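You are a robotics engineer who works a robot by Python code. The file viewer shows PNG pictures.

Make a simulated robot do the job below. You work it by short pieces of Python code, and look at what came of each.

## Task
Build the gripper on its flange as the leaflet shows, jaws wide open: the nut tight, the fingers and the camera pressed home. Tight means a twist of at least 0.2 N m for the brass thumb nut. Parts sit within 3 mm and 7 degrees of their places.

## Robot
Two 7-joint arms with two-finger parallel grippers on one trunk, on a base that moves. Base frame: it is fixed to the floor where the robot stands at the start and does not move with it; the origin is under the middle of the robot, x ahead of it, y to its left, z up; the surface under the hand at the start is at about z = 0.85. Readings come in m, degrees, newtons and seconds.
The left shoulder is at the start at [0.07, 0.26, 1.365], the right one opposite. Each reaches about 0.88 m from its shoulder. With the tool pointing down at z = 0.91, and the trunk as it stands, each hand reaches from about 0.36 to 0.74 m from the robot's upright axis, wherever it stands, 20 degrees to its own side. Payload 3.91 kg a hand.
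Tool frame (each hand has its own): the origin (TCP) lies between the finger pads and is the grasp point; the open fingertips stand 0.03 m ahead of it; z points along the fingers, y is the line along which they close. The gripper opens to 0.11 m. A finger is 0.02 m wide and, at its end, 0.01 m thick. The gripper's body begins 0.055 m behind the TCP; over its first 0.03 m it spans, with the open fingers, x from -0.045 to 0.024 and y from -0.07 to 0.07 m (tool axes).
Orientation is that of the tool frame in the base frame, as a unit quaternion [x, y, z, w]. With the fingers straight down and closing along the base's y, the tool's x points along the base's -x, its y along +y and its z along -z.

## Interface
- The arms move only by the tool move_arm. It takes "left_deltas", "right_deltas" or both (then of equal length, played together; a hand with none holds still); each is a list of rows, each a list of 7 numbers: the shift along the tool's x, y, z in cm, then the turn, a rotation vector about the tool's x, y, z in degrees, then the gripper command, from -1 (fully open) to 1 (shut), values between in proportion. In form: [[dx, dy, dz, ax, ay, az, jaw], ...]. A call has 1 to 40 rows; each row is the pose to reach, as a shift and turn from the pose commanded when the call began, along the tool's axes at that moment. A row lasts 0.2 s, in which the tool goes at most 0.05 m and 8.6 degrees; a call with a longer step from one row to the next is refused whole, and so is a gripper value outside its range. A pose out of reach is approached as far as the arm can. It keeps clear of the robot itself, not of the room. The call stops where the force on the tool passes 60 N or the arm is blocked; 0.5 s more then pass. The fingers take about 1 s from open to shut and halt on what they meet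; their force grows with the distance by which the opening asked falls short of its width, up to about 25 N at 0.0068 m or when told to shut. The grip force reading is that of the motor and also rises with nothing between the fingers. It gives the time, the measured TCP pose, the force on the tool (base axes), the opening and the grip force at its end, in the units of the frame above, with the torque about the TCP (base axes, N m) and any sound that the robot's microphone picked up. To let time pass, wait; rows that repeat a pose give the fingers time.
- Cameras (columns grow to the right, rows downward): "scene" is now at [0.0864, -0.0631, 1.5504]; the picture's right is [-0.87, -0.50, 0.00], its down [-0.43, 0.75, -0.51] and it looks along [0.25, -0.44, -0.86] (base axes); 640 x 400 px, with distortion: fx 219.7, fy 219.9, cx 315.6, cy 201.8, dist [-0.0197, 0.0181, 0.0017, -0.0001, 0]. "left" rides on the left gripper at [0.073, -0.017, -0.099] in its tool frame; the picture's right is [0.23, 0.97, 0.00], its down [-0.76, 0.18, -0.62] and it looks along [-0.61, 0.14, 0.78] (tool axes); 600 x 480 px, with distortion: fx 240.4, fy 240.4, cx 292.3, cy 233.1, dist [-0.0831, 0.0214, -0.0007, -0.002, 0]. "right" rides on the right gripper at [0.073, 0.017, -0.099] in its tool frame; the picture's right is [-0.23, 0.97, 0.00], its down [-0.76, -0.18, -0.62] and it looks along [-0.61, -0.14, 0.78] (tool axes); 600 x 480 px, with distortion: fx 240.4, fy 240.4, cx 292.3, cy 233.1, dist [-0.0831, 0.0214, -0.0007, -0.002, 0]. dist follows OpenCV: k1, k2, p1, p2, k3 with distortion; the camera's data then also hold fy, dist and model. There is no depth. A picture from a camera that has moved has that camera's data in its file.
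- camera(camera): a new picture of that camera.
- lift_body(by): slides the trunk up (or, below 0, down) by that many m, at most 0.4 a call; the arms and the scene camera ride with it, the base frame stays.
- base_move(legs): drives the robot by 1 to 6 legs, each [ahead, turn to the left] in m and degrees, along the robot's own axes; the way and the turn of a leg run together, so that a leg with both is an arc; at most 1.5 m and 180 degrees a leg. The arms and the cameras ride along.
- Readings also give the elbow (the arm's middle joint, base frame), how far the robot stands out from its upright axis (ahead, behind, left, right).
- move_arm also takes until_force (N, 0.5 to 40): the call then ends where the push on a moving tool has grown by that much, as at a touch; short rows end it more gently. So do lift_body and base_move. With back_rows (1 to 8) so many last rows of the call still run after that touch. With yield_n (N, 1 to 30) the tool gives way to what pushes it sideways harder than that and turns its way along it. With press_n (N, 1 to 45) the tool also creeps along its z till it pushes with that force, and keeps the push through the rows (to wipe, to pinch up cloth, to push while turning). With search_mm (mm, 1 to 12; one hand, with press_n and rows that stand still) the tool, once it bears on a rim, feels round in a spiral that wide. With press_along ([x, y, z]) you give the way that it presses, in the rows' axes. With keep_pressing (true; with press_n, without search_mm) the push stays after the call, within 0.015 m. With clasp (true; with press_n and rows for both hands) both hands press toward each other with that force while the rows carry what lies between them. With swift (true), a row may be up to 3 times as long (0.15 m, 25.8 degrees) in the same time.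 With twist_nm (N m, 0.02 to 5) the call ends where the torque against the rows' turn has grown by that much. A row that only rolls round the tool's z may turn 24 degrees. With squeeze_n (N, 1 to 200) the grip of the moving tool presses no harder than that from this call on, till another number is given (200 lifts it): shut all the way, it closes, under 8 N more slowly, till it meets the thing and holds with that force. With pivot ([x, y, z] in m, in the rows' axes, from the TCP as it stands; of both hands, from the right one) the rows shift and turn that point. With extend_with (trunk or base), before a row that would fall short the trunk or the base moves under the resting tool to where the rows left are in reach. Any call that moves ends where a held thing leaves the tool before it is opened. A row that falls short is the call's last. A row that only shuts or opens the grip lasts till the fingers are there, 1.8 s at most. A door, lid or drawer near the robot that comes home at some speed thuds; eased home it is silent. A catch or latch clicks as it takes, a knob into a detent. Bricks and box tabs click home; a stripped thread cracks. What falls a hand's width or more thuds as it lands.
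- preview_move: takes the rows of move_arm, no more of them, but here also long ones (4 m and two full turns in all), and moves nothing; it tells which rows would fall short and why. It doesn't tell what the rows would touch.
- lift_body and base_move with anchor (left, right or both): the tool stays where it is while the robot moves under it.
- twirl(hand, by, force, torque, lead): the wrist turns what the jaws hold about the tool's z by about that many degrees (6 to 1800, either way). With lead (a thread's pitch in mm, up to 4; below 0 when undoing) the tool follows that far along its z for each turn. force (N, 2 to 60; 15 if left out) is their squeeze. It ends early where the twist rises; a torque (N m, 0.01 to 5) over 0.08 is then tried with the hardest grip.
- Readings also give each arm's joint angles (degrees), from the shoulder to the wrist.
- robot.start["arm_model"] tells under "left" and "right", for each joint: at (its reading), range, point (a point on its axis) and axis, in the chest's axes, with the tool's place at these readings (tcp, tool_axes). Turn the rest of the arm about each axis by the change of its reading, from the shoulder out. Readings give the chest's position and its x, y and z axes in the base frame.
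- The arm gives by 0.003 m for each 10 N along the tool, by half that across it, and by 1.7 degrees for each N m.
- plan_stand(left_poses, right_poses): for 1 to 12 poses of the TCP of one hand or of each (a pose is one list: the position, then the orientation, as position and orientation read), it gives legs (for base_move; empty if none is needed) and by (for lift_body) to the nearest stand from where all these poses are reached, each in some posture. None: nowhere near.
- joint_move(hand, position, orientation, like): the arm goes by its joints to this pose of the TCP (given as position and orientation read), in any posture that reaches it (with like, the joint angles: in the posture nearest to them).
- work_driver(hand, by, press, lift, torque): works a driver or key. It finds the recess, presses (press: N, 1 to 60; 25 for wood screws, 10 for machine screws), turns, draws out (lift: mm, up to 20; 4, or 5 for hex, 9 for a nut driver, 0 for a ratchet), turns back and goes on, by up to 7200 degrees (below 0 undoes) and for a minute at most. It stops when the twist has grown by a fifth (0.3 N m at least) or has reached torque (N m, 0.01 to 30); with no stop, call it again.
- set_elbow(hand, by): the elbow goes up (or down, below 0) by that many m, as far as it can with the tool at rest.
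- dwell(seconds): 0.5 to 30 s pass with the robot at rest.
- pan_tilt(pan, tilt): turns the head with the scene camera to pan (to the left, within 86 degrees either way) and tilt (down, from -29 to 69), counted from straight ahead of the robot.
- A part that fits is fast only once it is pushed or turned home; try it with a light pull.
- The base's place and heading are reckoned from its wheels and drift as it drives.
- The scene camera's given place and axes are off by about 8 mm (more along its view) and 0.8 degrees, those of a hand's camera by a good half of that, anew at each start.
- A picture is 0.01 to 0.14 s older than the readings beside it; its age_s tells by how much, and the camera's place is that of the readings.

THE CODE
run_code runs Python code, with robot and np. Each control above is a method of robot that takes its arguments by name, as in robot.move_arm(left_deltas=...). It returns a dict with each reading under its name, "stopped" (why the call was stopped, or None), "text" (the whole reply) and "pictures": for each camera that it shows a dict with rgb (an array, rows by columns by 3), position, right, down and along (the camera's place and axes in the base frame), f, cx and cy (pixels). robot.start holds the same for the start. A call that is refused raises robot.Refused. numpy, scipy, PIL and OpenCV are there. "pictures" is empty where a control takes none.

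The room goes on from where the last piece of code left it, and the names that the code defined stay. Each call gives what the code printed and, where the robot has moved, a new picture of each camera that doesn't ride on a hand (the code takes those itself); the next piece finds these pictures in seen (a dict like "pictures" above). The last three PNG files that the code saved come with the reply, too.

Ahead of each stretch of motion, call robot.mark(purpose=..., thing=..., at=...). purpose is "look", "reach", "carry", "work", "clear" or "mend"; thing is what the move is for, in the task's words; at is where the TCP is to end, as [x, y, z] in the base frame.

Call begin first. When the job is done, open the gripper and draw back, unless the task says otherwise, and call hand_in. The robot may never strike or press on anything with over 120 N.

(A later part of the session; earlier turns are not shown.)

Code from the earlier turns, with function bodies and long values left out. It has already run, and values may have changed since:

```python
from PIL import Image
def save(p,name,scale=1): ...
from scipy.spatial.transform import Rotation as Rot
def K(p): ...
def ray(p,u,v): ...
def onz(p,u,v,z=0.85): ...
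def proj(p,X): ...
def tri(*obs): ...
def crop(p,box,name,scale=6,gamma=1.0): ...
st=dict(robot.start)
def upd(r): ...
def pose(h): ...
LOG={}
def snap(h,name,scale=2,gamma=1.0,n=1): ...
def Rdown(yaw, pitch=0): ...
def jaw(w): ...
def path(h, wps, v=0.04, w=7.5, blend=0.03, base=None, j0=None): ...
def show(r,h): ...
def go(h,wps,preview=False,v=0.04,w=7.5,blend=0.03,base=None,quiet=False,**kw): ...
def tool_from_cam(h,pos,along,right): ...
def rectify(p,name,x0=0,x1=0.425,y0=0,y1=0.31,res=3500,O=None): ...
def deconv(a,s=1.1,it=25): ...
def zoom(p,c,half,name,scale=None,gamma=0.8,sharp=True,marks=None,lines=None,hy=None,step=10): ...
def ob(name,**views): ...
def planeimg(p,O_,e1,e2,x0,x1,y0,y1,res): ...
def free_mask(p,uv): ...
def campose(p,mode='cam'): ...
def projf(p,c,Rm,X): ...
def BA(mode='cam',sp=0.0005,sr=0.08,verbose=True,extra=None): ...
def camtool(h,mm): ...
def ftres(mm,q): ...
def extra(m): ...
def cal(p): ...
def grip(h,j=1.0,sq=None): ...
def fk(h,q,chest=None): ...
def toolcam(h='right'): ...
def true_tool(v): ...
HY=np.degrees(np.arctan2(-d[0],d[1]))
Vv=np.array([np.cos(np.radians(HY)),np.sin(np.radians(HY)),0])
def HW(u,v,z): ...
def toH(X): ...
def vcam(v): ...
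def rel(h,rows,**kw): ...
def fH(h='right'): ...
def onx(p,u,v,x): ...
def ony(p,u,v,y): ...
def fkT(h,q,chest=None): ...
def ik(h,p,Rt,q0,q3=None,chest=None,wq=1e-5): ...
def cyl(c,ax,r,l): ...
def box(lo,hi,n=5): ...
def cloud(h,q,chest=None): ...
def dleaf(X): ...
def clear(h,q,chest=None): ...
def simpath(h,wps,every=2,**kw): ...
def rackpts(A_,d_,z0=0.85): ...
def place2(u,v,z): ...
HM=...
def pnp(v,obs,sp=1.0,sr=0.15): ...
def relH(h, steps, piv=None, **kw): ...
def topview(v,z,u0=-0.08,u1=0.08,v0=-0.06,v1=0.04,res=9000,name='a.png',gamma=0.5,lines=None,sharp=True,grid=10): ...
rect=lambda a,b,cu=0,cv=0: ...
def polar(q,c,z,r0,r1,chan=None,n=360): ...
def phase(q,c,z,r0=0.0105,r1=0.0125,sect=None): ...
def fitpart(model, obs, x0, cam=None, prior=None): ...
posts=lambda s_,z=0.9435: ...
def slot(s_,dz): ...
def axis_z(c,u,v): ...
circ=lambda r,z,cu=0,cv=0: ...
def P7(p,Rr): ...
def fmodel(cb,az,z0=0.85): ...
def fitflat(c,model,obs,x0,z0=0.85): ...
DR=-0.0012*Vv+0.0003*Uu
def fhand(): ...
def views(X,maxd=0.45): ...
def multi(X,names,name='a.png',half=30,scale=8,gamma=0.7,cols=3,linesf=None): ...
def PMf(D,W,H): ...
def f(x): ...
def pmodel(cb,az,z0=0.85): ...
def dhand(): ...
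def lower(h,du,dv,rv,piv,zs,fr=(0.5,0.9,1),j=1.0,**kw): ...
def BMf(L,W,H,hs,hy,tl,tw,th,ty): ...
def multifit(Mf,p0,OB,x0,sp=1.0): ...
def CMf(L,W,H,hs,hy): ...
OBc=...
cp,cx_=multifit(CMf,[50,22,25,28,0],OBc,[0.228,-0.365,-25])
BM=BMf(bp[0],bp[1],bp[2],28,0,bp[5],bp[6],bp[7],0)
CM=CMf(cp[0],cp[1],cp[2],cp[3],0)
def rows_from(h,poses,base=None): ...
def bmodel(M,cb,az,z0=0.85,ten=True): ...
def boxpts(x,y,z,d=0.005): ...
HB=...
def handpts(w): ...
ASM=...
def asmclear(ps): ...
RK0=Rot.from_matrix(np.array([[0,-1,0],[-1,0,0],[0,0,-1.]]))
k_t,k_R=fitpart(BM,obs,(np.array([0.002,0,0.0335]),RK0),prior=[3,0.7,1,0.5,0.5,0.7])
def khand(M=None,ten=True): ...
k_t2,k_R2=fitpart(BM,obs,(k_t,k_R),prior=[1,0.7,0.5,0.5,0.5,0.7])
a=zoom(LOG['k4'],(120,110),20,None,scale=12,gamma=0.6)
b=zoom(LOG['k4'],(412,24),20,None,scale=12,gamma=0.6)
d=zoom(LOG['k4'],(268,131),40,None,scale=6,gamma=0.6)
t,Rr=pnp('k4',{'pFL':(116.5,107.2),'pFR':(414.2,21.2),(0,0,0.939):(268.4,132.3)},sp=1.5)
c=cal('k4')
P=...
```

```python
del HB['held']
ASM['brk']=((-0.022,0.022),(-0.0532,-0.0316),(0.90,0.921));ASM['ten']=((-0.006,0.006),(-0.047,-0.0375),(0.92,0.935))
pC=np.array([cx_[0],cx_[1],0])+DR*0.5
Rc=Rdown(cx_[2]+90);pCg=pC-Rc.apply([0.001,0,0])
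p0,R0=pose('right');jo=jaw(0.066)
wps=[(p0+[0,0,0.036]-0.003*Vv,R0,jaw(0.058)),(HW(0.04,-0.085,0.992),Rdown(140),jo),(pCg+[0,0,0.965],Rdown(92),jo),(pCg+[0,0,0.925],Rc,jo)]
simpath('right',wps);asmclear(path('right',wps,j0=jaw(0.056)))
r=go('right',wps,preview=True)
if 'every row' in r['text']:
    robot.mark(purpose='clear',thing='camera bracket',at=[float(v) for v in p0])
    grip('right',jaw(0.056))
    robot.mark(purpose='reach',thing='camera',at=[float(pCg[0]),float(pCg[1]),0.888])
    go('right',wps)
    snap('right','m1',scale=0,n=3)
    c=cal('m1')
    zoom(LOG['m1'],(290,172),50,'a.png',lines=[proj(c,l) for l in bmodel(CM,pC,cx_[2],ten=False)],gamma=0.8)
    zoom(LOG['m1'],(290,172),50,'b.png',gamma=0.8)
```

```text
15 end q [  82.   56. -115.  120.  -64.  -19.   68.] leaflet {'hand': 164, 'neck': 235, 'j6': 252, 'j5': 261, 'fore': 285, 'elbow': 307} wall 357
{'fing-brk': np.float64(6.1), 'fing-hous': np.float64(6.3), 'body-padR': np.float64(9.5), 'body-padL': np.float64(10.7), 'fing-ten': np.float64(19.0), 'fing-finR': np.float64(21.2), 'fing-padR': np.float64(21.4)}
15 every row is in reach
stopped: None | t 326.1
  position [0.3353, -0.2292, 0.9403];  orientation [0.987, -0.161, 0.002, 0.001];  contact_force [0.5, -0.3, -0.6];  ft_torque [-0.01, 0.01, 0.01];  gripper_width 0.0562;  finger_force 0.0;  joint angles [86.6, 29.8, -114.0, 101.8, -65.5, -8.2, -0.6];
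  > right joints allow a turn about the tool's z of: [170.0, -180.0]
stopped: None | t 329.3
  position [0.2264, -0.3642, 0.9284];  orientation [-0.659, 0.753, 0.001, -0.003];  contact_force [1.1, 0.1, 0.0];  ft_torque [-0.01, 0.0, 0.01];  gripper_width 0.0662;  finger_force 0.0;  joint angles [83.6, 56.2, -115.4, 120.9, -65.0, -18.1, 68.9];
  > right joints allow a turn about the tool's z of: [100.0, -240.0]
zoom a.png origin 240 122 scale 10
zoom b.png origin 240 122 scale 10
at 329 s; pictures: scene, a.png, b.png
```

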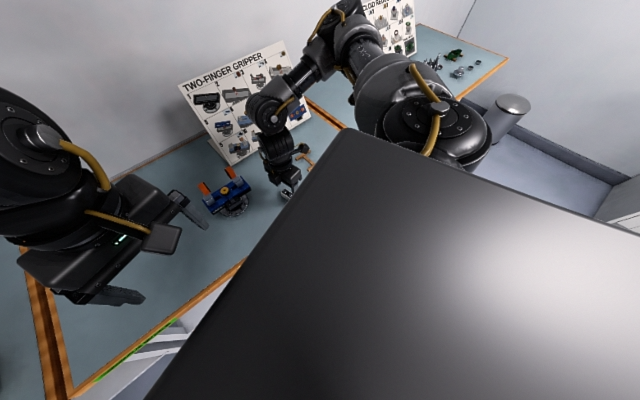

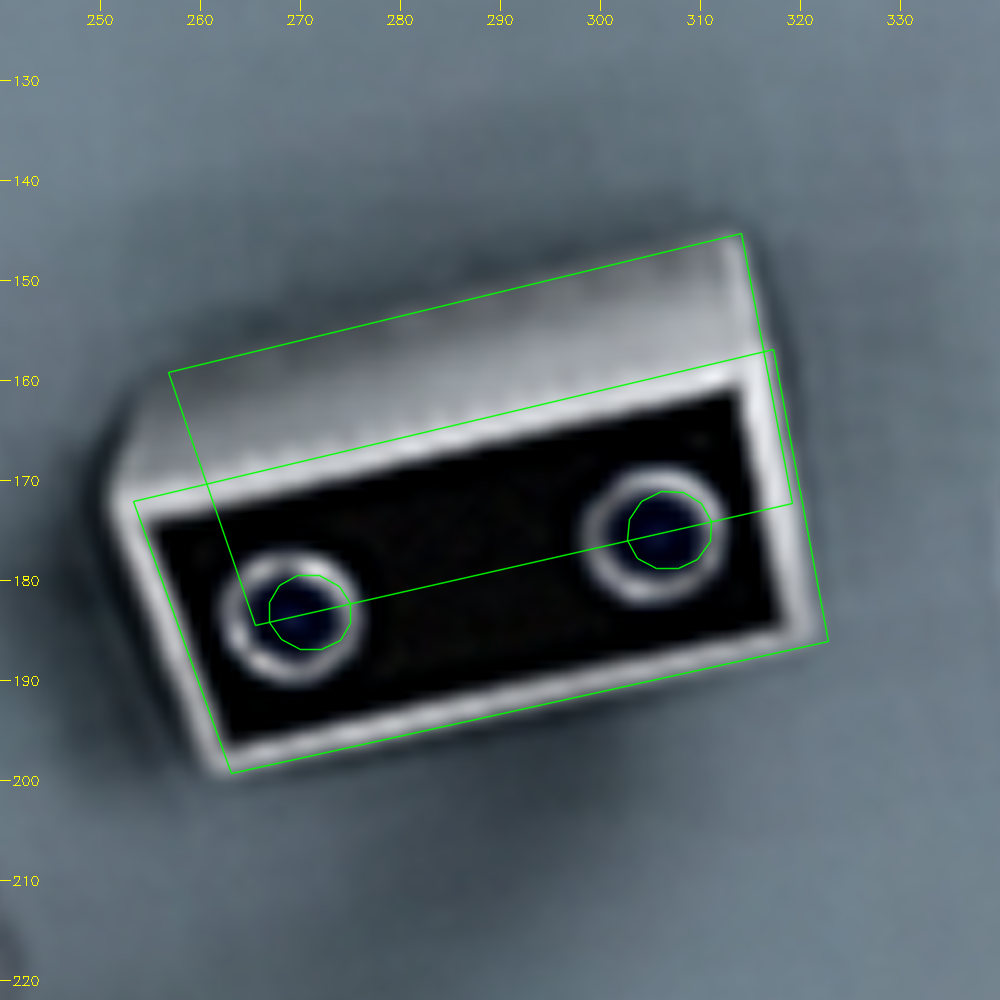

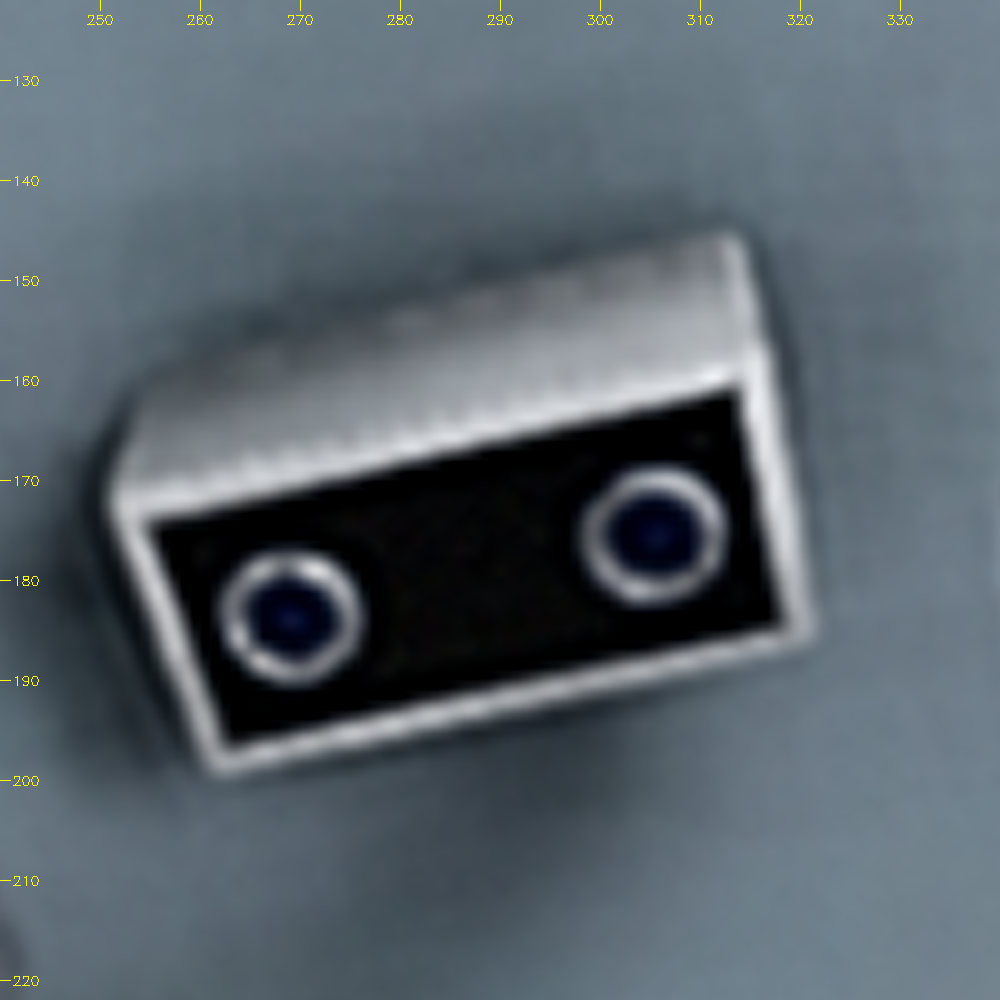

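```python
obs={'E-':(250.6,171),'W-':(317,156.6),'W+':(322,186.3),'E+':(261,200.3),'gE-':(254.5,159.6),'gW-':(314,144.8),'hE':(269.2,183.8),'hW':(305.4,175.7)}
cp2,cx2=multifit(CMf,[45,22,24,26,0],OBc+[('m1',obs)],[0.228,-0.365,-7])
CM=CMf(cp2[0],cp2[1],cp2[2],cp2[3],0)
CM['hE'][2]+=0.0008;CM['hW'][2]+=0.0008
x=fitflat(cal('m1'),CM,obs,[pC[0],pC[1],-7])
Rg=Rdown(x[2]+90);g=np.array([x[0],x[1],0.8875])-Rg.apply([0.001,0,0])
p0,R0=pose('right');print(p0,g,(R0*Rg.inv()).as_rotvec(degrees=True))
r=go('right',[(g+[0,0,0.022],Rg,jaw(0.06)),(g,Rg,jaw(0.056))],v=0.02,blend=0.005)
if r['stopped'] is None and np.linalg.norm(st['right_contact_force'])<3:
    grip('right',1.0)
snap('right','m2',scale=0,n=3)
c=cal('m2')
zoom(LOG['m2'],(290,195),50,'a.png',lines=[proj(c,l) for l in bmodel(CM,x[:2],x[2],ten=False)],gamma=0.8)
zoom(LOG['m2'],(290,195),50,'b.png',gamma=0.8)
```

```text
[45.59 22.58 23.97 26.23 -0.22] [ 0.2266 -0.3642 -7.3517] [[ 0.4 -1.2  0.2]
 [-1.5  0.7  0.4]
 [ 0.7  1.1 -2. ]
 [ 0.4 -0.6  1.9]] rms 0.593785826874784
fit [ 0.2272 -0.3642 -7.6318] res [ 0.8  0.8 -0.8  0.2 -0.4 -0.   0.3 -1.   0.7 -0.6 -0.9  0.5  0.2 -0.2  0.1 -0.1]
[ 0.2264 -0.3642  0.9284] [ 0.2274 -0.3632  0.8875] [-0.14    0.334   0.0145]
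stopped: None | t 331.1
  position [0.2278, -0.3626, 0.8853];  orientation [-0.66, 0.752, 0.002, 0.001];  contact_force [-0.4, 0.3, 0.1];  ft_torque [0.0, 0.01, 0.01];  gripper_width 0.0564;  finger_force 0.0;  joint angles [77.5, 54.5, -115.5, 115.6, -59.7, -21.2, 64.3];
  > right joints allow a turn about the tool's z of: [110.0, -240.0]
stopped: None | t 332.2
  position [0.228, -0.3628, 0.8853];  orientation [-0.66, 0.752, 0.002, 0.0];  contact_force [-0.4, 0.0, 0.9];  ft_torque [0.01, 0.0, 0.01];  gripper_width 0.0453;  finger_force 25.2;  joint angles [77.5, 54.5, -115.5, 115.6, -59.8, -21.2, 64.4];
  > right joints allow a turn about the tool's z of: [110.0, -240.0]
zoom a.png origin 240 145 scale 10
zoom b.png origin 240 145 scale 10
at 332 s; pictures: scene, a.png, b.png
```

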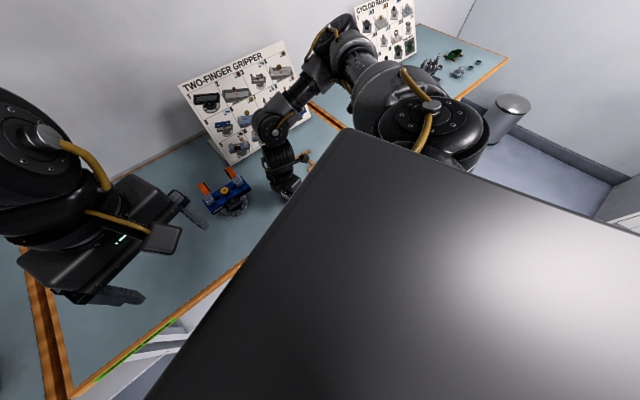

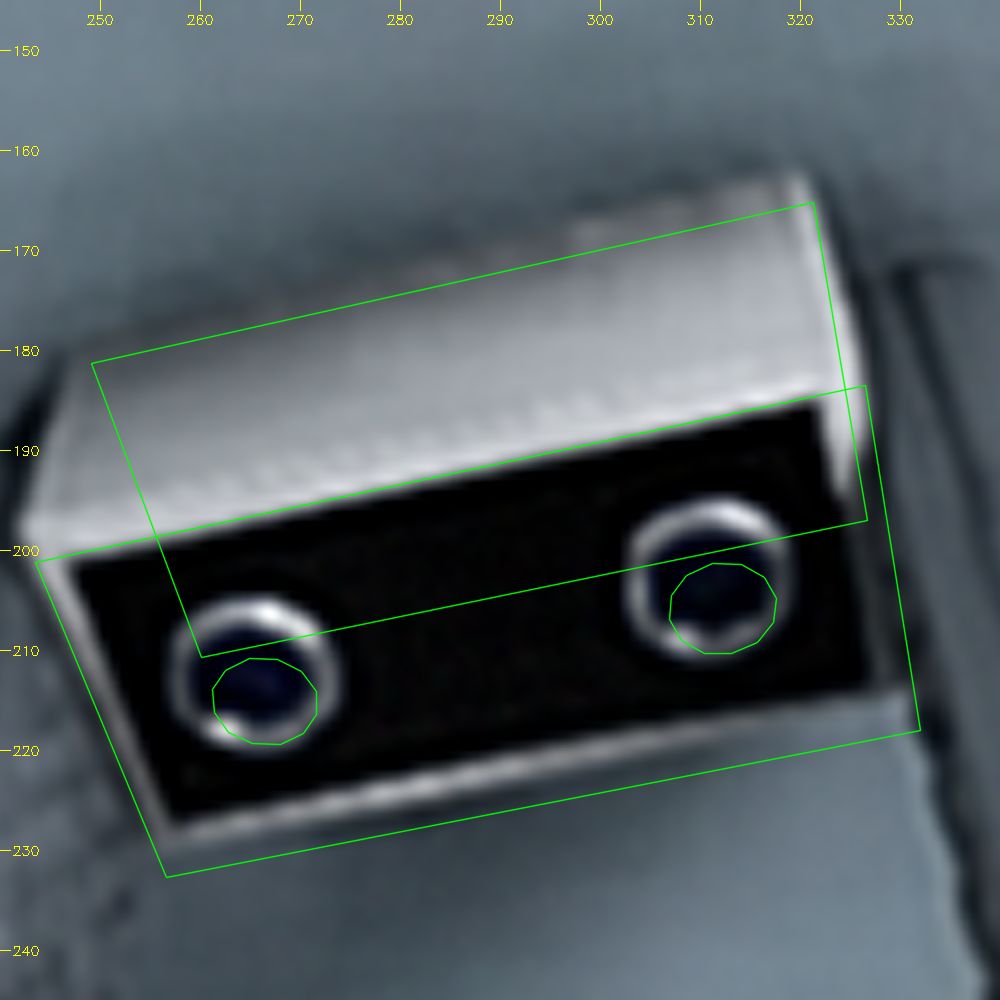

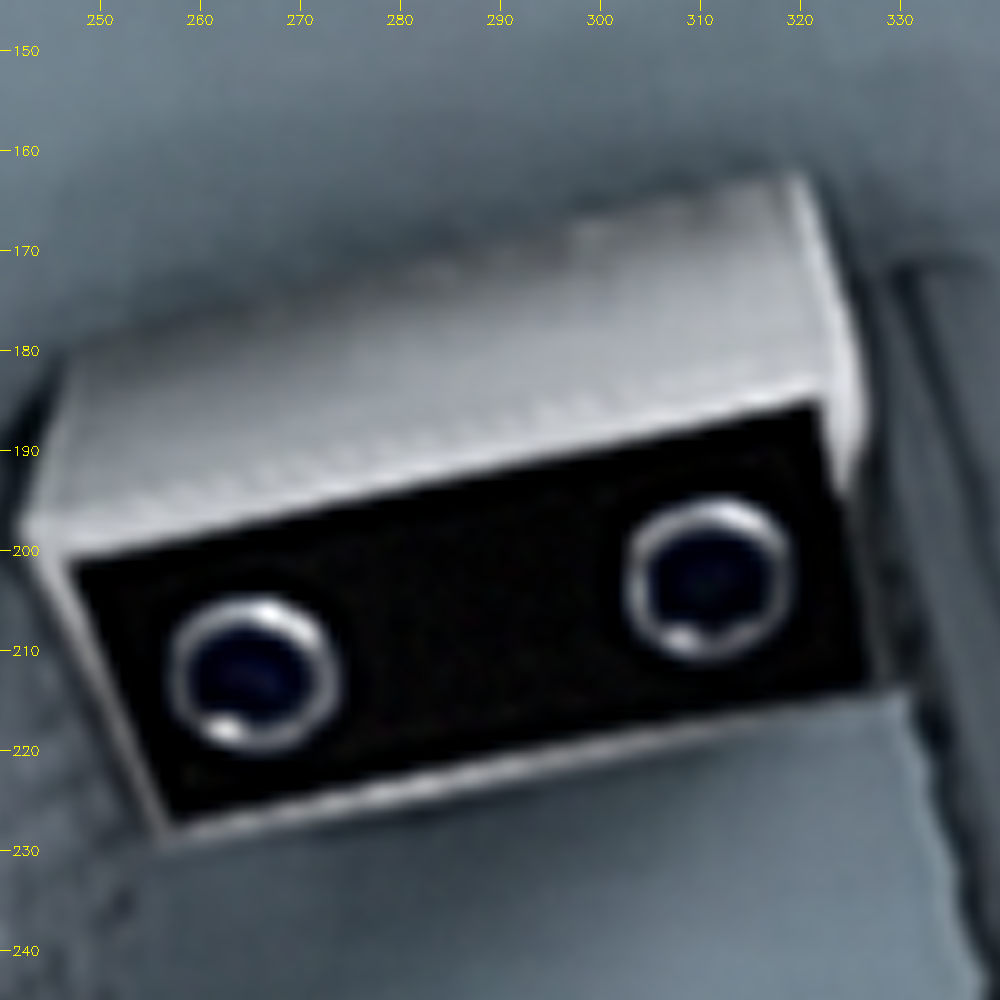

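```python
obs={'E-':(241.5,198),'W-':(326.5,180),'W+':(331,215),'E+':(255.3,230),'gE-':(247,179),'gW-':(320.6,162),'hE':(265.4,212.5),'hW':(310.9,203)}
k_t,k_R=fitpart(CM,obs,(np.array([0.002,0,0.036]),RK0),prior=[3,0.7,1.5,0.4,0.4,0.7])
print(k_t,k_R.as_matrix().round(3))
HELDW=0.0453
HB['held']=k_t+k_R.apply(boxpts((-0.023,0.023),(-0.0115,0.0115),(0,0.024)))
Rp=Rdown(HY+180)
tgt=HW(0,-0.0424,0.943+k_t[2])-Rp.apply([k_t[0],k_t[1],0])+DR
p0,R0=pose('right')
wps=[(p0+[0,0,0.05],R0,1),(HW(0.05,-0.10,1.0),Rdown(138),1),(tgt+[0,0,0.018]-0.006*Vv,Rp,1),(tgt,Rp,1)]
simpath('right',wps);asmclear(path('right',wps))
r=go('right',wps,preview=True)
zoom(LOG['m2'],(290,195),50,'c.png',lines=khand(CM,False),gamma=0.8)
```

```text
part d [ 1.71  0.29 -1.01  0.3   0.06  0.17] rms 0.36
[0.0037 0.0003 0.035 ] [[ 0.003 -1.    -0.001]
 [-1.    -0.003  0.005]
 [-0.005  0.001 -1.   ]]
15 end q [  92.   31. -113.  106.  -69.   -4.    3.] leaflet {'hand': 179, 'neck': 250, 'j6': 264, 'j5': 273, 'fore': 296, 'elbow': 314} wall 358
{'held-ten': np.float64(8.0), 'held-hous': np.float64(17.6), 'held-nut': np.float64(19.3), 'fing-ten': np.float64(20.9), 'held-brk': np.float64(21.9), 'fing-padL': np.float64(23.1), 'fing-finL': np.float64(23.1)}
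15 every row is in reach
zoom c.png origin 240 145 scale 10
at 332 s; pictures: scene, c.png
```

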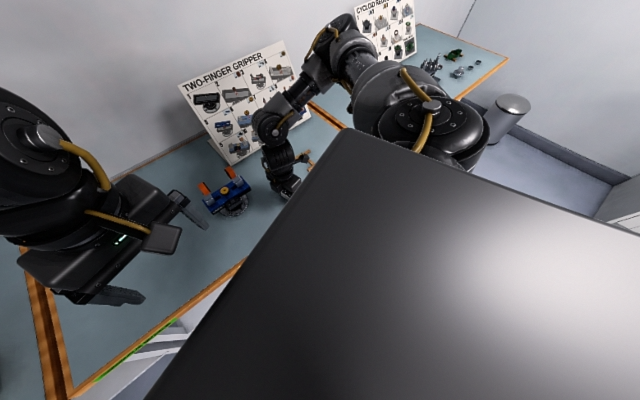

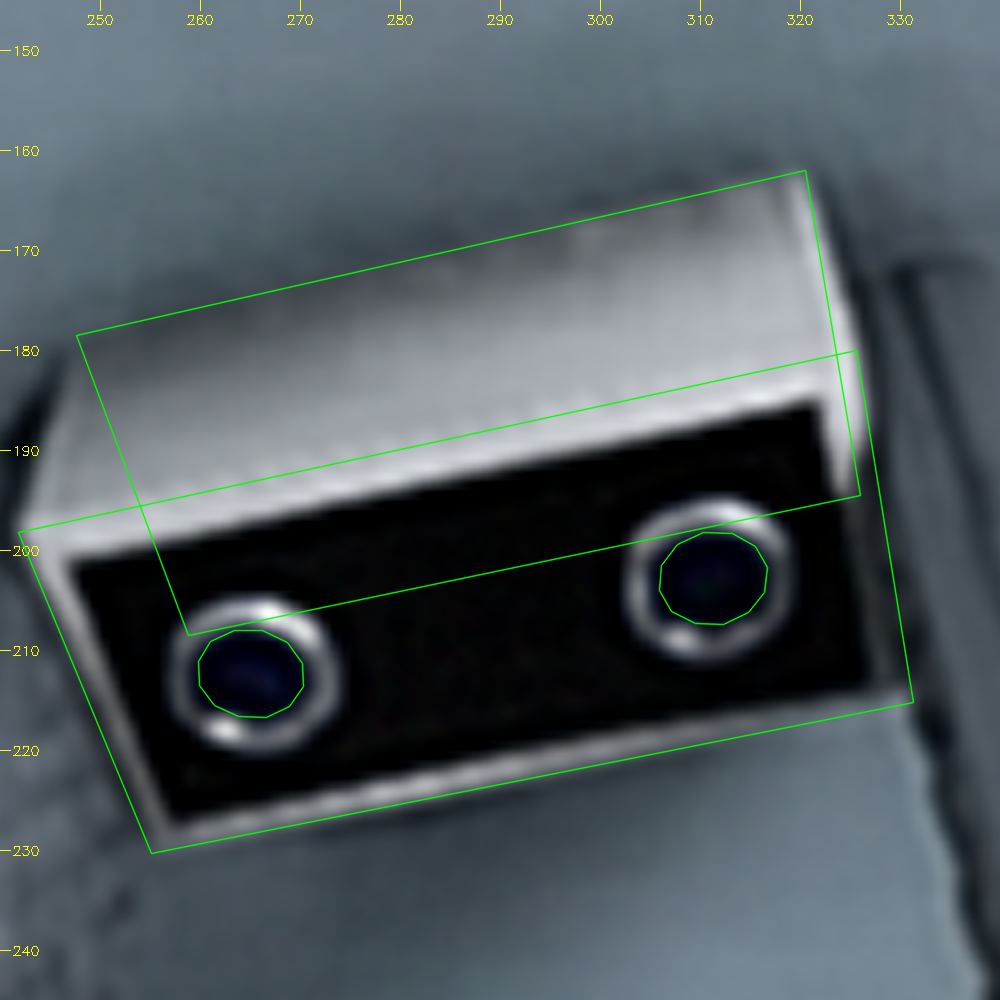

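```python
robot.mark(purpose='carry',thing='camera',at=[float(tgt[0]),float(tgt[1]),0.956])
go('right',wps)
snap('right','m3',scale=0,n=3)
c=cal('m3')
mk={k:proj(c,HW(*HM[k])+DR)[0] for k in ['pFL','pFR']};mk['nut']=proj(c,HW(0,0,0.939)+DR)[0]
print(mk)
a=zoom(LOG['m3'],mk['pFL'],20,None,scale=12,gamma=0.6);b=zoom(LOG['m3'],mk['pFR'],20,None,scale=12,gamma=0.6);d=zoom(LOG['m3'],mk['nut'],40,None,scale=6,gamma=0.6)
Image.fromarray(np.hstack([a,b,d])).save('a.png')
zoom(LOG['m3'],(288,185),55,'b.png',lines=khand(CM,False),gamma=0.5)
```

```text
stopped: None | t 335.7
  position [0.333, -0.2316, 0.9791];  orientation [0.986, -0.168, 0.003, 0.0];  contact_force [-0.5, 0.1, -0.4];  ft_torque [0.02, -0.01, 0.0];  gripper_width 0.0453;  finger_force 24.8;  joint angles [93.2, 30.8, -115.2, 107.1, -66.7, -4.5, 4.0];
  > right joints allow a turn about the tool's z of: [170.0, -180.0]
{'pFL': array([136.267 ,  92.6071]), 'pFR': array([389.2367,  18.1226]), 'nut': array([266.3408, 113.6515])}
zoom None origin 116 73 scale 12
zoom None origin 369 -2 scale 12
zoom None origin 226 74 scale 6
zoom b.png origin 233 130 scale 9
at 336 s; pictures: scene, a.png, b.png
```

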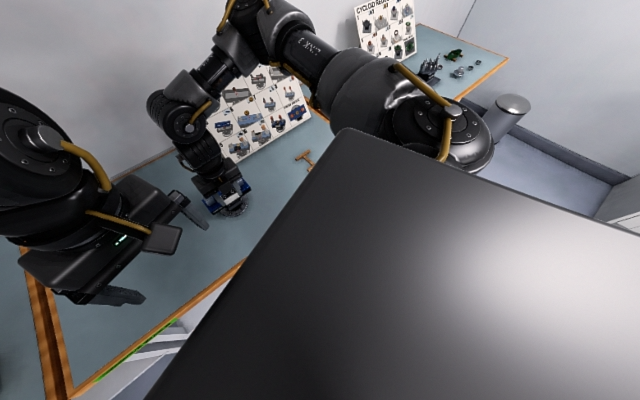

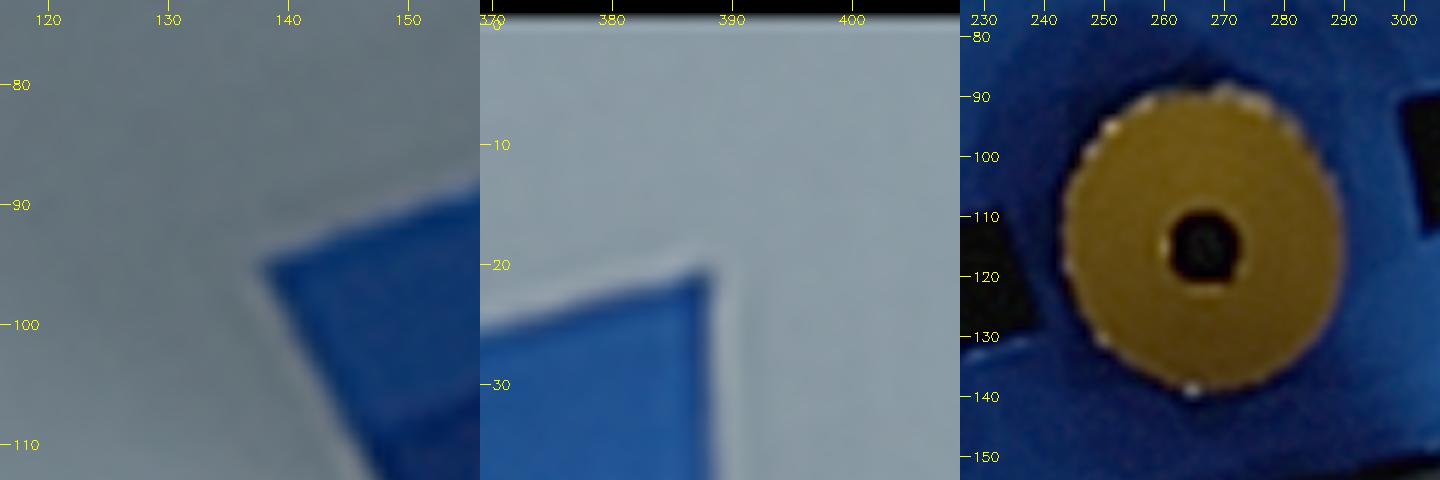

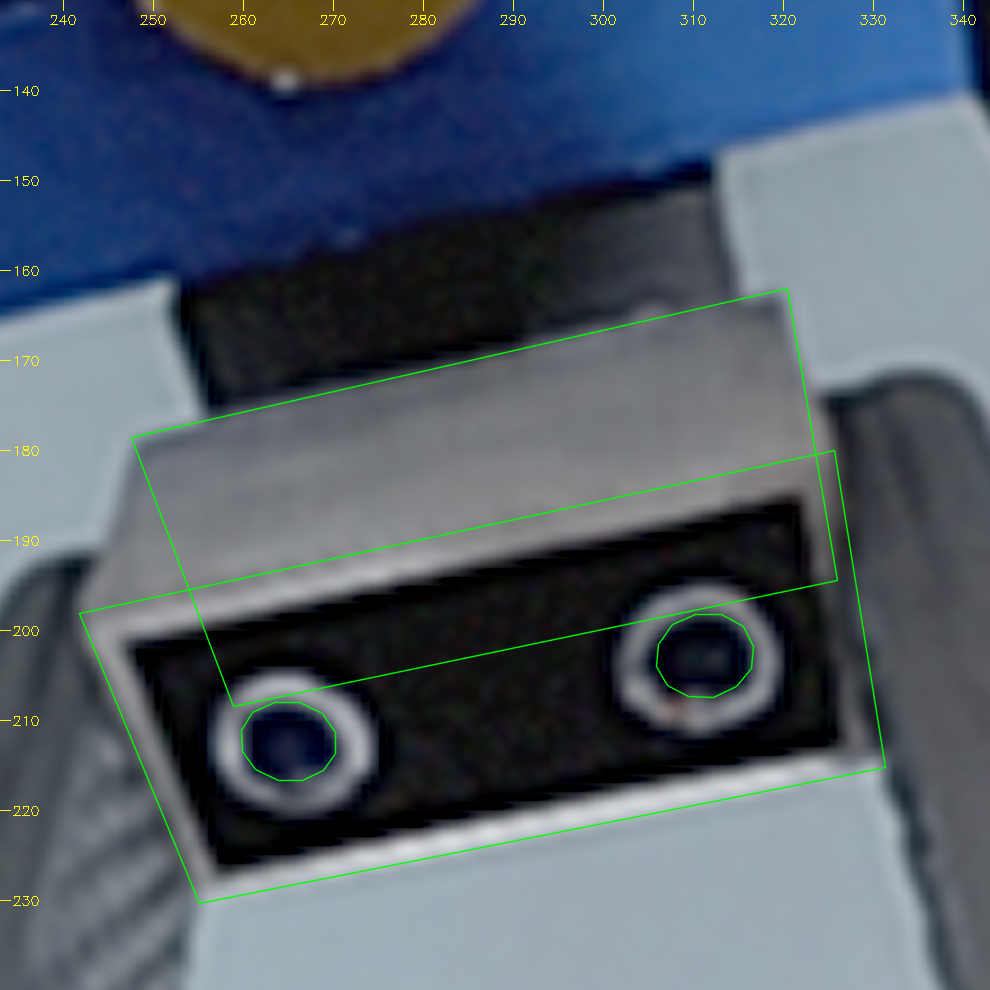

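```python
t,Rr=pnp('m3',{'pFL':(137,95),'pFR':(388.4,20),(0,0,0.939):(266.6,115)},sp=1.5)
c=cal('m3')
print('camera bottom',np.round(toH(t+Rr.apply(k_t))*1e3,2),'rot err',(Rr*k_R*Rot.from_euler('z',-(HY+90),degrees=True)).as_rotvec(degrees=True))
print('bracket ends',[np.round(toH(onz(c,*uv,z=0.921))*1e3,1) for uv in[(251.7,163),(255.5,175),(313,151),(315,162)]])
print('bracket far edge',[np.round(toH(onz(c,*uv,z=0.921))*1e3,1) for uv in[(298,154),(311,151)]])
print('cover edge',[np.round(toH(onz(c,*uv,z=0.9255))*1e3,1) for uv in[(236,164.5),(250,161.2),(314,146.3),(338,140.8)]])
```

```text
pnp d [ 1.99 -0.49  0.23 -0.03 -0.01 -0.12] res [ 0.  -0.4  0.1  0.1 -0.2  0.3]
camera bottom [  1.44 -42.75 944.36] rot err [ 0.1742 -0.5084 -0.3364]
bracket ends [array([-21.5, -30.7, 921. ]), array([-21.8, -39.9, 921. ]), array([ 21.5, -32.4, 921. ]), array([ 21.5, -40.4, 921. ])]
bracket far edge [array([ 11.2, -32.1, 921. ]), array([ 20.2, -32.1, 921. ])]
cover edge [array([-31.1, -27.5, 925.5]), array([-21.1, -27.6, 925.5]), array([ 22.7, -27.8, 925.5]), array([ 38.5, -27.8, 925.5])]
at 336 s; pictures: none, as the robot has not moved
```

```python
r=lower('right',-1.4,0.0,[-0.15,0.4,0.3],k_t,[2,5,8,11,14,17,20,23,25,27],fr=(0.7,1),until_force=4)
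snap('right','m4',scale=0,n=3)
zoom(LOG['m4'],(288,185),55,'b.png',lines=khand(CM,False),gamma=0.5)
```

```text
stopped: stopped in row 6 (right hand): the force on the tool changed by as much as was asked; the commanded pose now lies on the row's line, as far along as the tool got | t 337.3
  position [0.3357, -0.2298, 0.9689];  orientation [0.986, -0.164, 0.0, 0.003];  contact_force [-0.7, -0.3, -0.5];  ft_torque [-0.04, 0.02, -0.01];  gripper_width 0.0453;  finger_force 24.3;  joint angles [92.2, 30.0, -115.4, 105.6, -66.4, -4.6, 3.0];
  > right joints allow a turn about the tool's z of: [170.0, -180.0]
  > stopped in row 6 (right hand): the force on the tool changed by as much as was asked; the commanded pose now lies on the row's line, as far along as the tool got
  H pos [ -1.2 -46.8 968.9] force UVz [ 0.5 -0.6 -0.5]
zoom b.png origin 233 130 scale 9
at 337 s; pictures: scene, b.png
```

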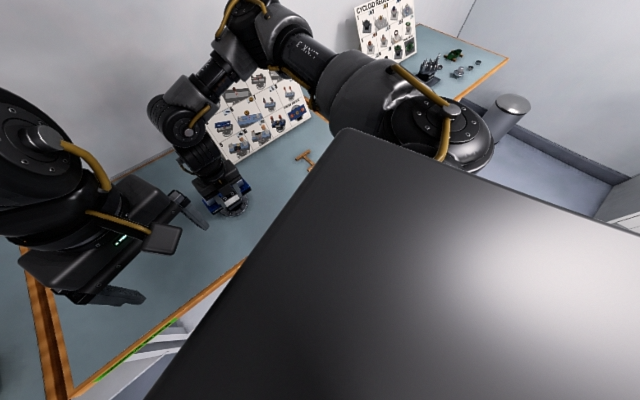

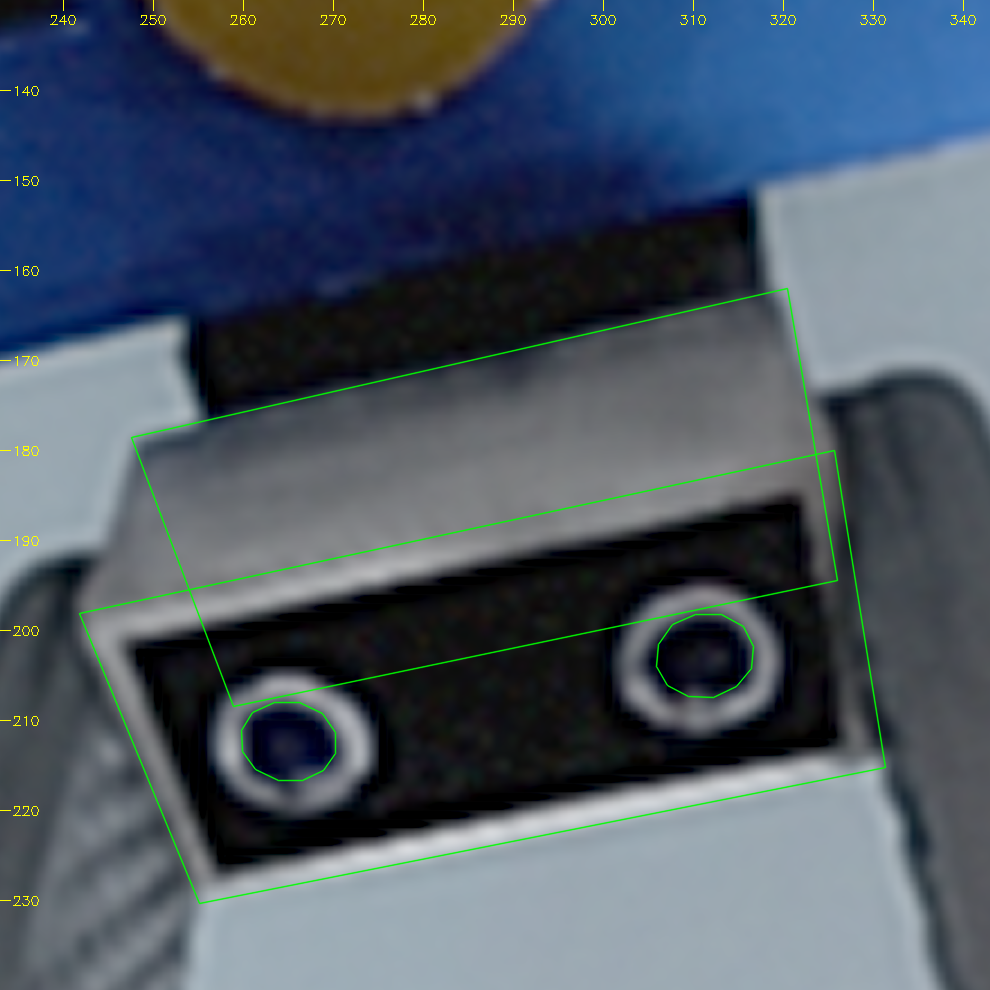

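```python
def corners(n):
    c=cal(n)
    mk={k:proj(c,HW(*HM[k])+DR)[0] for k in ['pFL','pFR']};mk['nut']=proj(c,HW(0,0,0.939)+DR)[0]
    a=zoom(LOG[n],mk['pFL'],20,None,scale=12,gamma=0.6);b=zoom(LOG[n],mk['pFR'],20,None,scale=12,gamma=0.6);d=zoom(LOG[n],mk['nut'],40,None,scale=6,gamma=0.6)
    Image.fromarray(np.hstack([a,b,d])).save('a.png')
corners('m4')
```

```text
zoom None origin 112 76 scale 12
zoom None origin 382 0 scale 12
zoom None origin 231 80 scale 6
at 337 s; pictures: a.png
```

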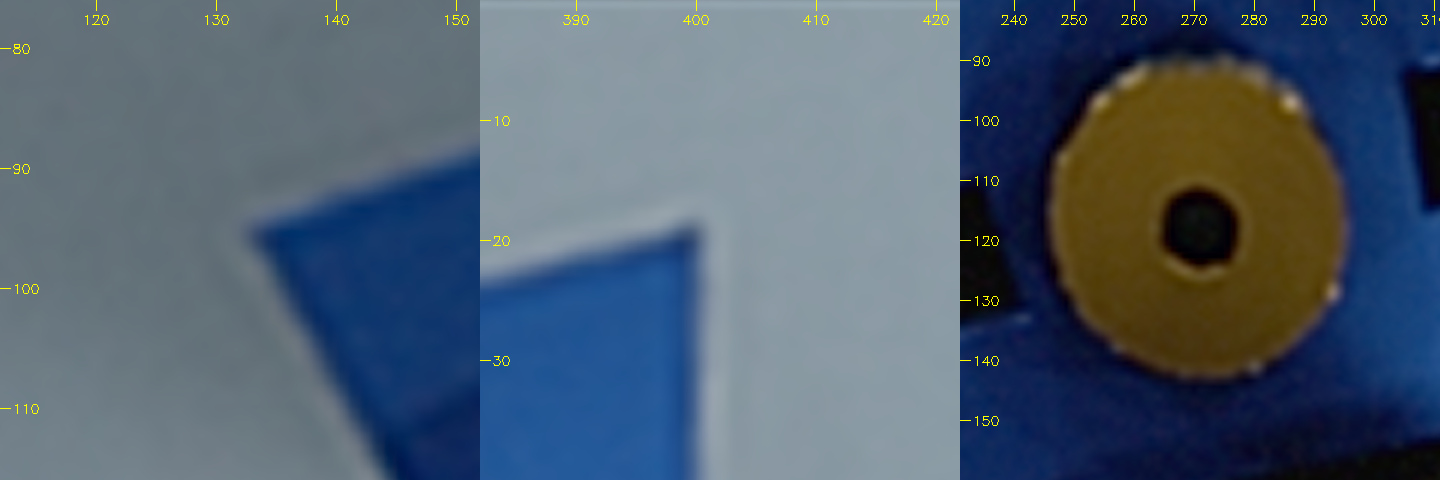

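```python
t,Rr=pnp('m4',{'pFL':(132,95.2),'pFR':(400.7,18.2),(0,0,0.939):(270.8,118)},sp=1.5)
c=cal('m4')
print('camera bottom',np.round(toH(t+Rr.apply(k_t))*1e3,2),'rot err',(Rr*k_R*Rot.from_euler('z',-(HY+90),degrees=True)).as_rotvec(degrees=True))
print('bracket ends',[np.round(toH(onz(c,*uv,z=0.921))*1e3,1) for uv in[(253,168),(255.3,175.5),(317,153),(318,161)]])
print('cover edge',[np.round(toH(onz(c,*uv,z=0.9255))*1e3,1) for uv in[(236,168.7),(252,165),(318,150.3),(340,145.3)]])
# bracket as it was let go
corners('k5')
```

```text
pnp d [ 0.51  0.16  1.39 -0.05 -0.   -0.12] res [ 0.1 -0.3  0.3  0.1 -0.4  0.1]
camera bottom [ -1.05 -42.58 935.31] rot err [-0.1254 -0.0978  0.1189]
bracket ends [array([-21.9, -31. , 921. ]), array([-22.1, -36.5, 921. ]), array([ 21.2, -30.8, 921. ]), array([ 20.9, -36.2, 921. ])]
cover edge [array([-31.7, -27.1, 925.5]), array([-20.8, -27.2, 925.5]), array([ 21.9, -27.5, 925.5]), array([ 35.7, -27.4, 925.5])]
zoom None origin 79 90 scale 12
zoom None origin 410 0 scale 12
zoom None origin 225 101 scale 6
at 337 s; pictures: a.png
```

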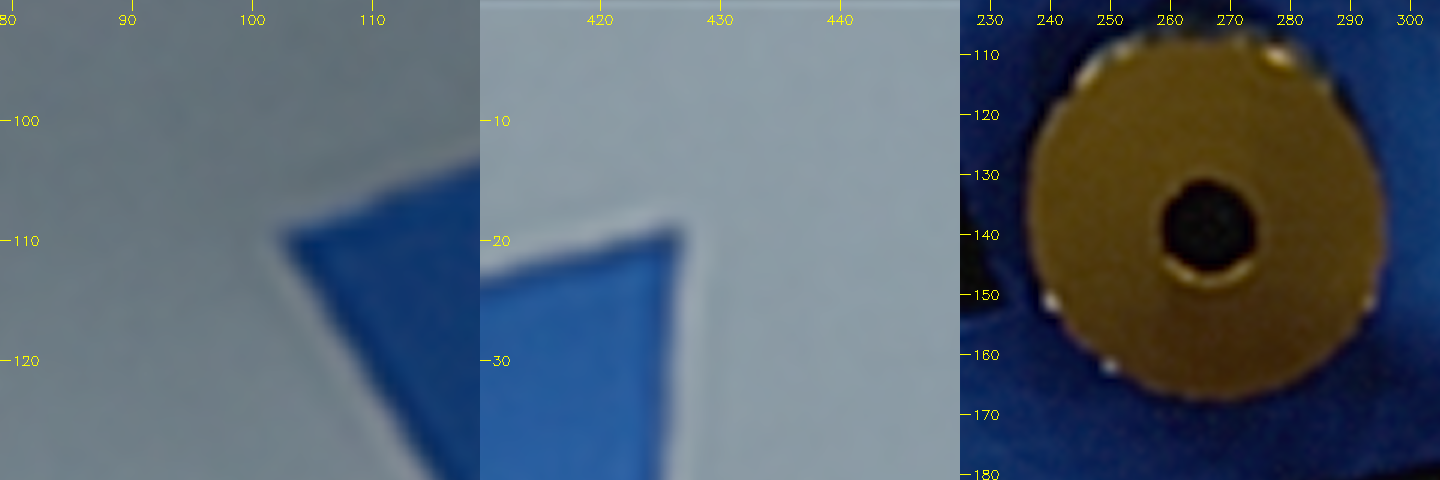

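```python
t5,R5=pnp('k5',{'pFL':(101.8,109.7),'pFR':(427.1,18.7),(0,0,0.939):(266.5,138.8)},sp=1.5)
print('bracket bottom',np.round(toH(t5+R5.apply(k_t2))*1e3,2),'rot',(R5*k_R2*Rot.from_euler('z',-(HY+90),degrees=True)).as_rotvec(degrees=True))
print('tenon top',np.round(toH(t5+R5.apply(k_t2+k_R2.apply([0,0,0.0268])))*1e3,2))
```

```text
pnp d [ 1.27  0.25  1.81 -0.11  0.02 -0.2 ] res [ 0.1 -0.4  0.3  0.2 -0.5  0.2]
bracket bottom [ -0.23 -41.82 908.64] rot [ 0.0502 -0.2308  0.2704]
tenon top [ -0.17 -41.92 935.44]
at 337 s; pictures: none, as the robot has not moved
```

```python
r=lower('right',0.8,0.7,[0.1,0,0],k_t,[-0.3,0,2,5,8,11,13,15,17],fr=(0.8,1),until_force=4)
snap('right','m5',scale=0,n=3)
zoom(LOG['m5'],(288,185),55,'b.png',lines=khand(CM,False),gamma=0.5)
corners('m5')
```

```text
stopped: stopped in row 9 (right hand): the force on the tool changed by as much as was asked; the commanded pose now lies on the row's line, as far along as the tool got | t 339.6
  position [0.336, -0.2307, 0.957];  orientation [0.986, -0.165, 0.001, 0.003];  contact_force [0.7, -1.5, 0.9];  ft_torque [-0.05, -0.01, 0.0];  gripper_width 0.0453;  finger_force 24.7;  joint angles [90.8, 29.8, -115.7, 104.5, -65.7, -5.7, 2.1];
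  > right joints allow a turn about the tool's z of: [170.0, -180.0]
  > heard: snap
  > stopped in row 9 (right hand): the force on the tool changed by as much as was asked; the commanded pose now lies on the row's line, as far along as the tool got
  H pos [ -0.5 -46.2 957. ] force UVz [1.2 1.2 0.9]
zoom b.png origin 233 130 scale 9
zoom None origin 99 82 scale 12
zoom None origin 391 0 scale 12
zoom None origin 228 88 scale 6
at 340 s; pictures: scene, b.png, a.png
```

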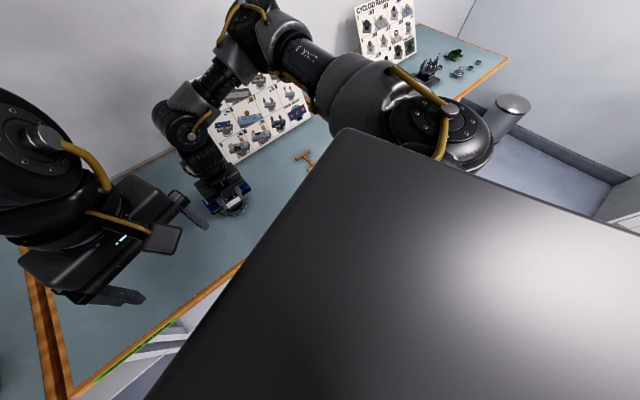

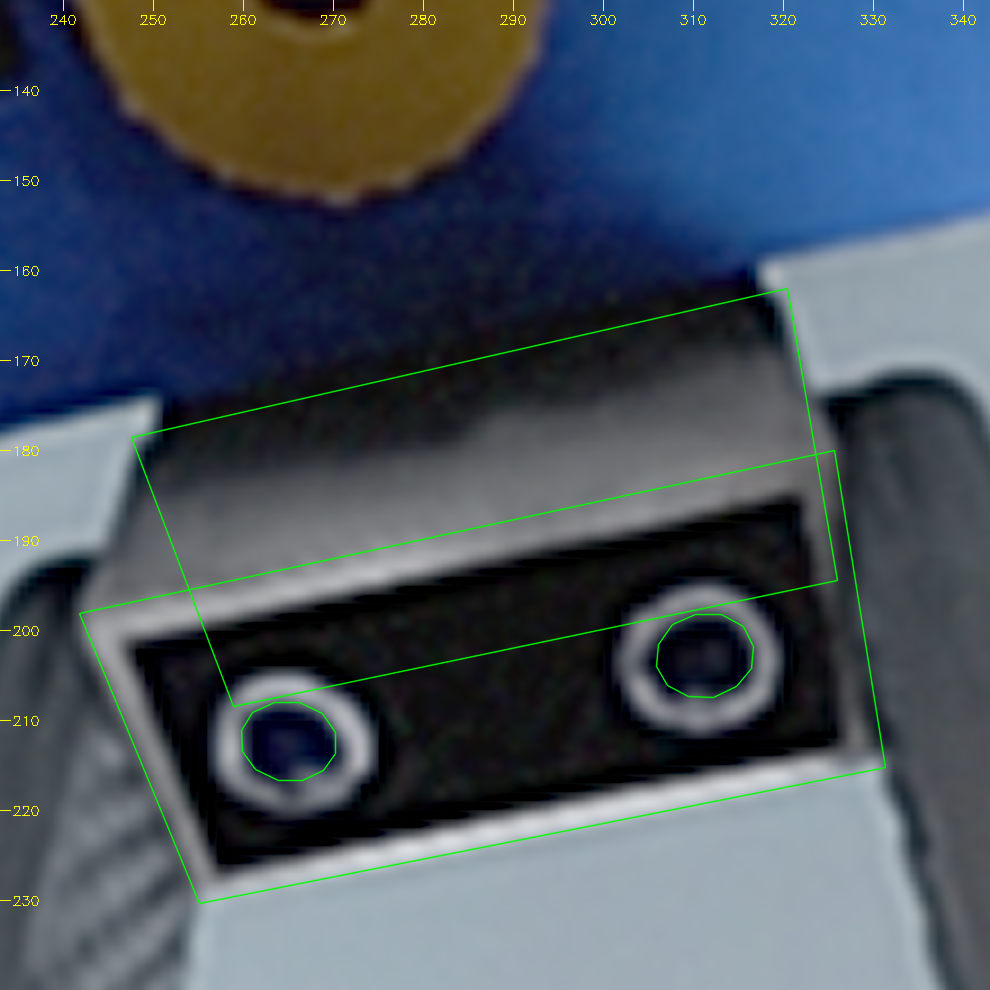

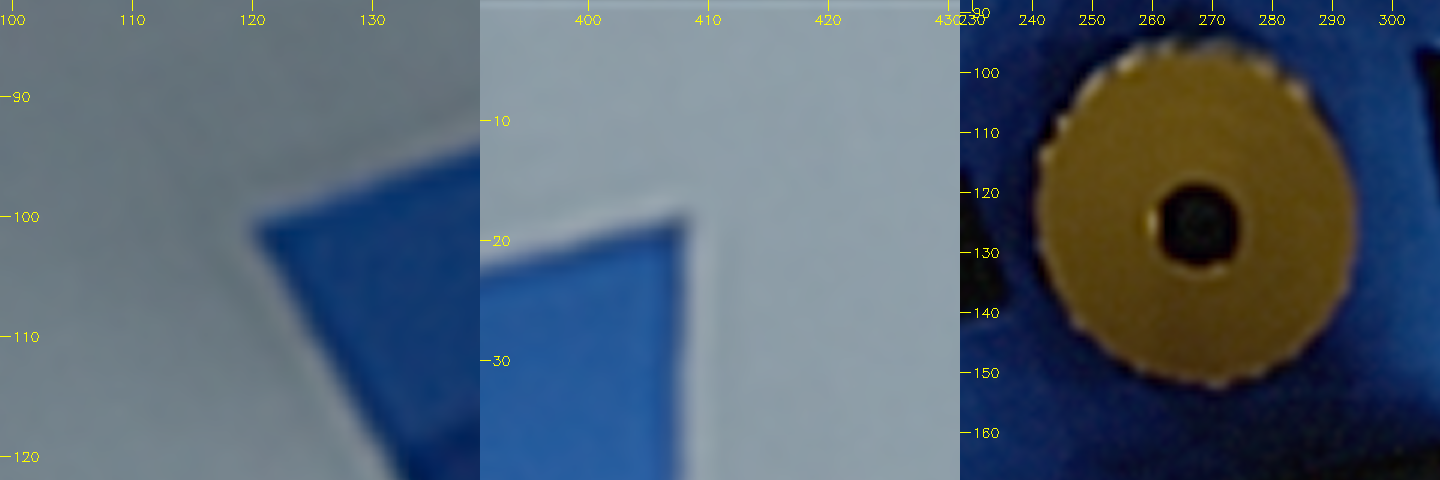

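```python
t,Rr=pnp('m5',{'pFL':(119.4,100.8),'pFR':(408.7,17.4),(0,0,0.939):(267.7,125.3)},sp=1.5)
print('camera bottom',np.round(toH(t+Rr.apply(k_t))*1e3,2))
p0,R0=pose('right')
robot.mark(purpose='work',thing='camera (press home)',at=[float(v) for v in p0])
r=rel('right',[[0,0,0,0,0,0,1]]*4,press_n=16)
print(np.round(toH(st['right_position'])*1e3,1),fH())
snap('right','m6',scale=0,n=3)
zoom(LOG['m6'],(288,185),55,'b.png',lines=khand(CM,False),gamma=0.5)
corners('m6')
```

```text
pnp d [ 0.39  0.01  1.46 -0.05 -0.   -0.08] res [ 0.1 -0.2  0.2  0.1 -0.3  0.2]
camera bottom [ -0.12 -41.99 923.48]
stopped: None | t 340.5
  position [0.336, -0.2308, 0.9569];  orientation [0.986, -0.164, 0.001, 0.002];  contact_force [1.8, -3.1, 15.7];  ft_torque [-0.16, 0.05, -0.03];  gripper_width 0.0453;  finger_force 24.4;  joint angles [90.6, 30.0, -115.6, 104.2, -65.5, -5.7, 1.7];
  > right joints allow a turn about the tool's z of: [170.0, -180.0]
[ -0.4 -46.1 956.9] [ 2.3311  2.7232 15.7   ]
zoom b.png origin 233 130 scale 9
zoom None origin 99 82 scale 12
zoom None origin 391 0 scale 12
zoom None origin 228 88 scale 6
at 341 s; pictures: scene, b.png, a.png
```

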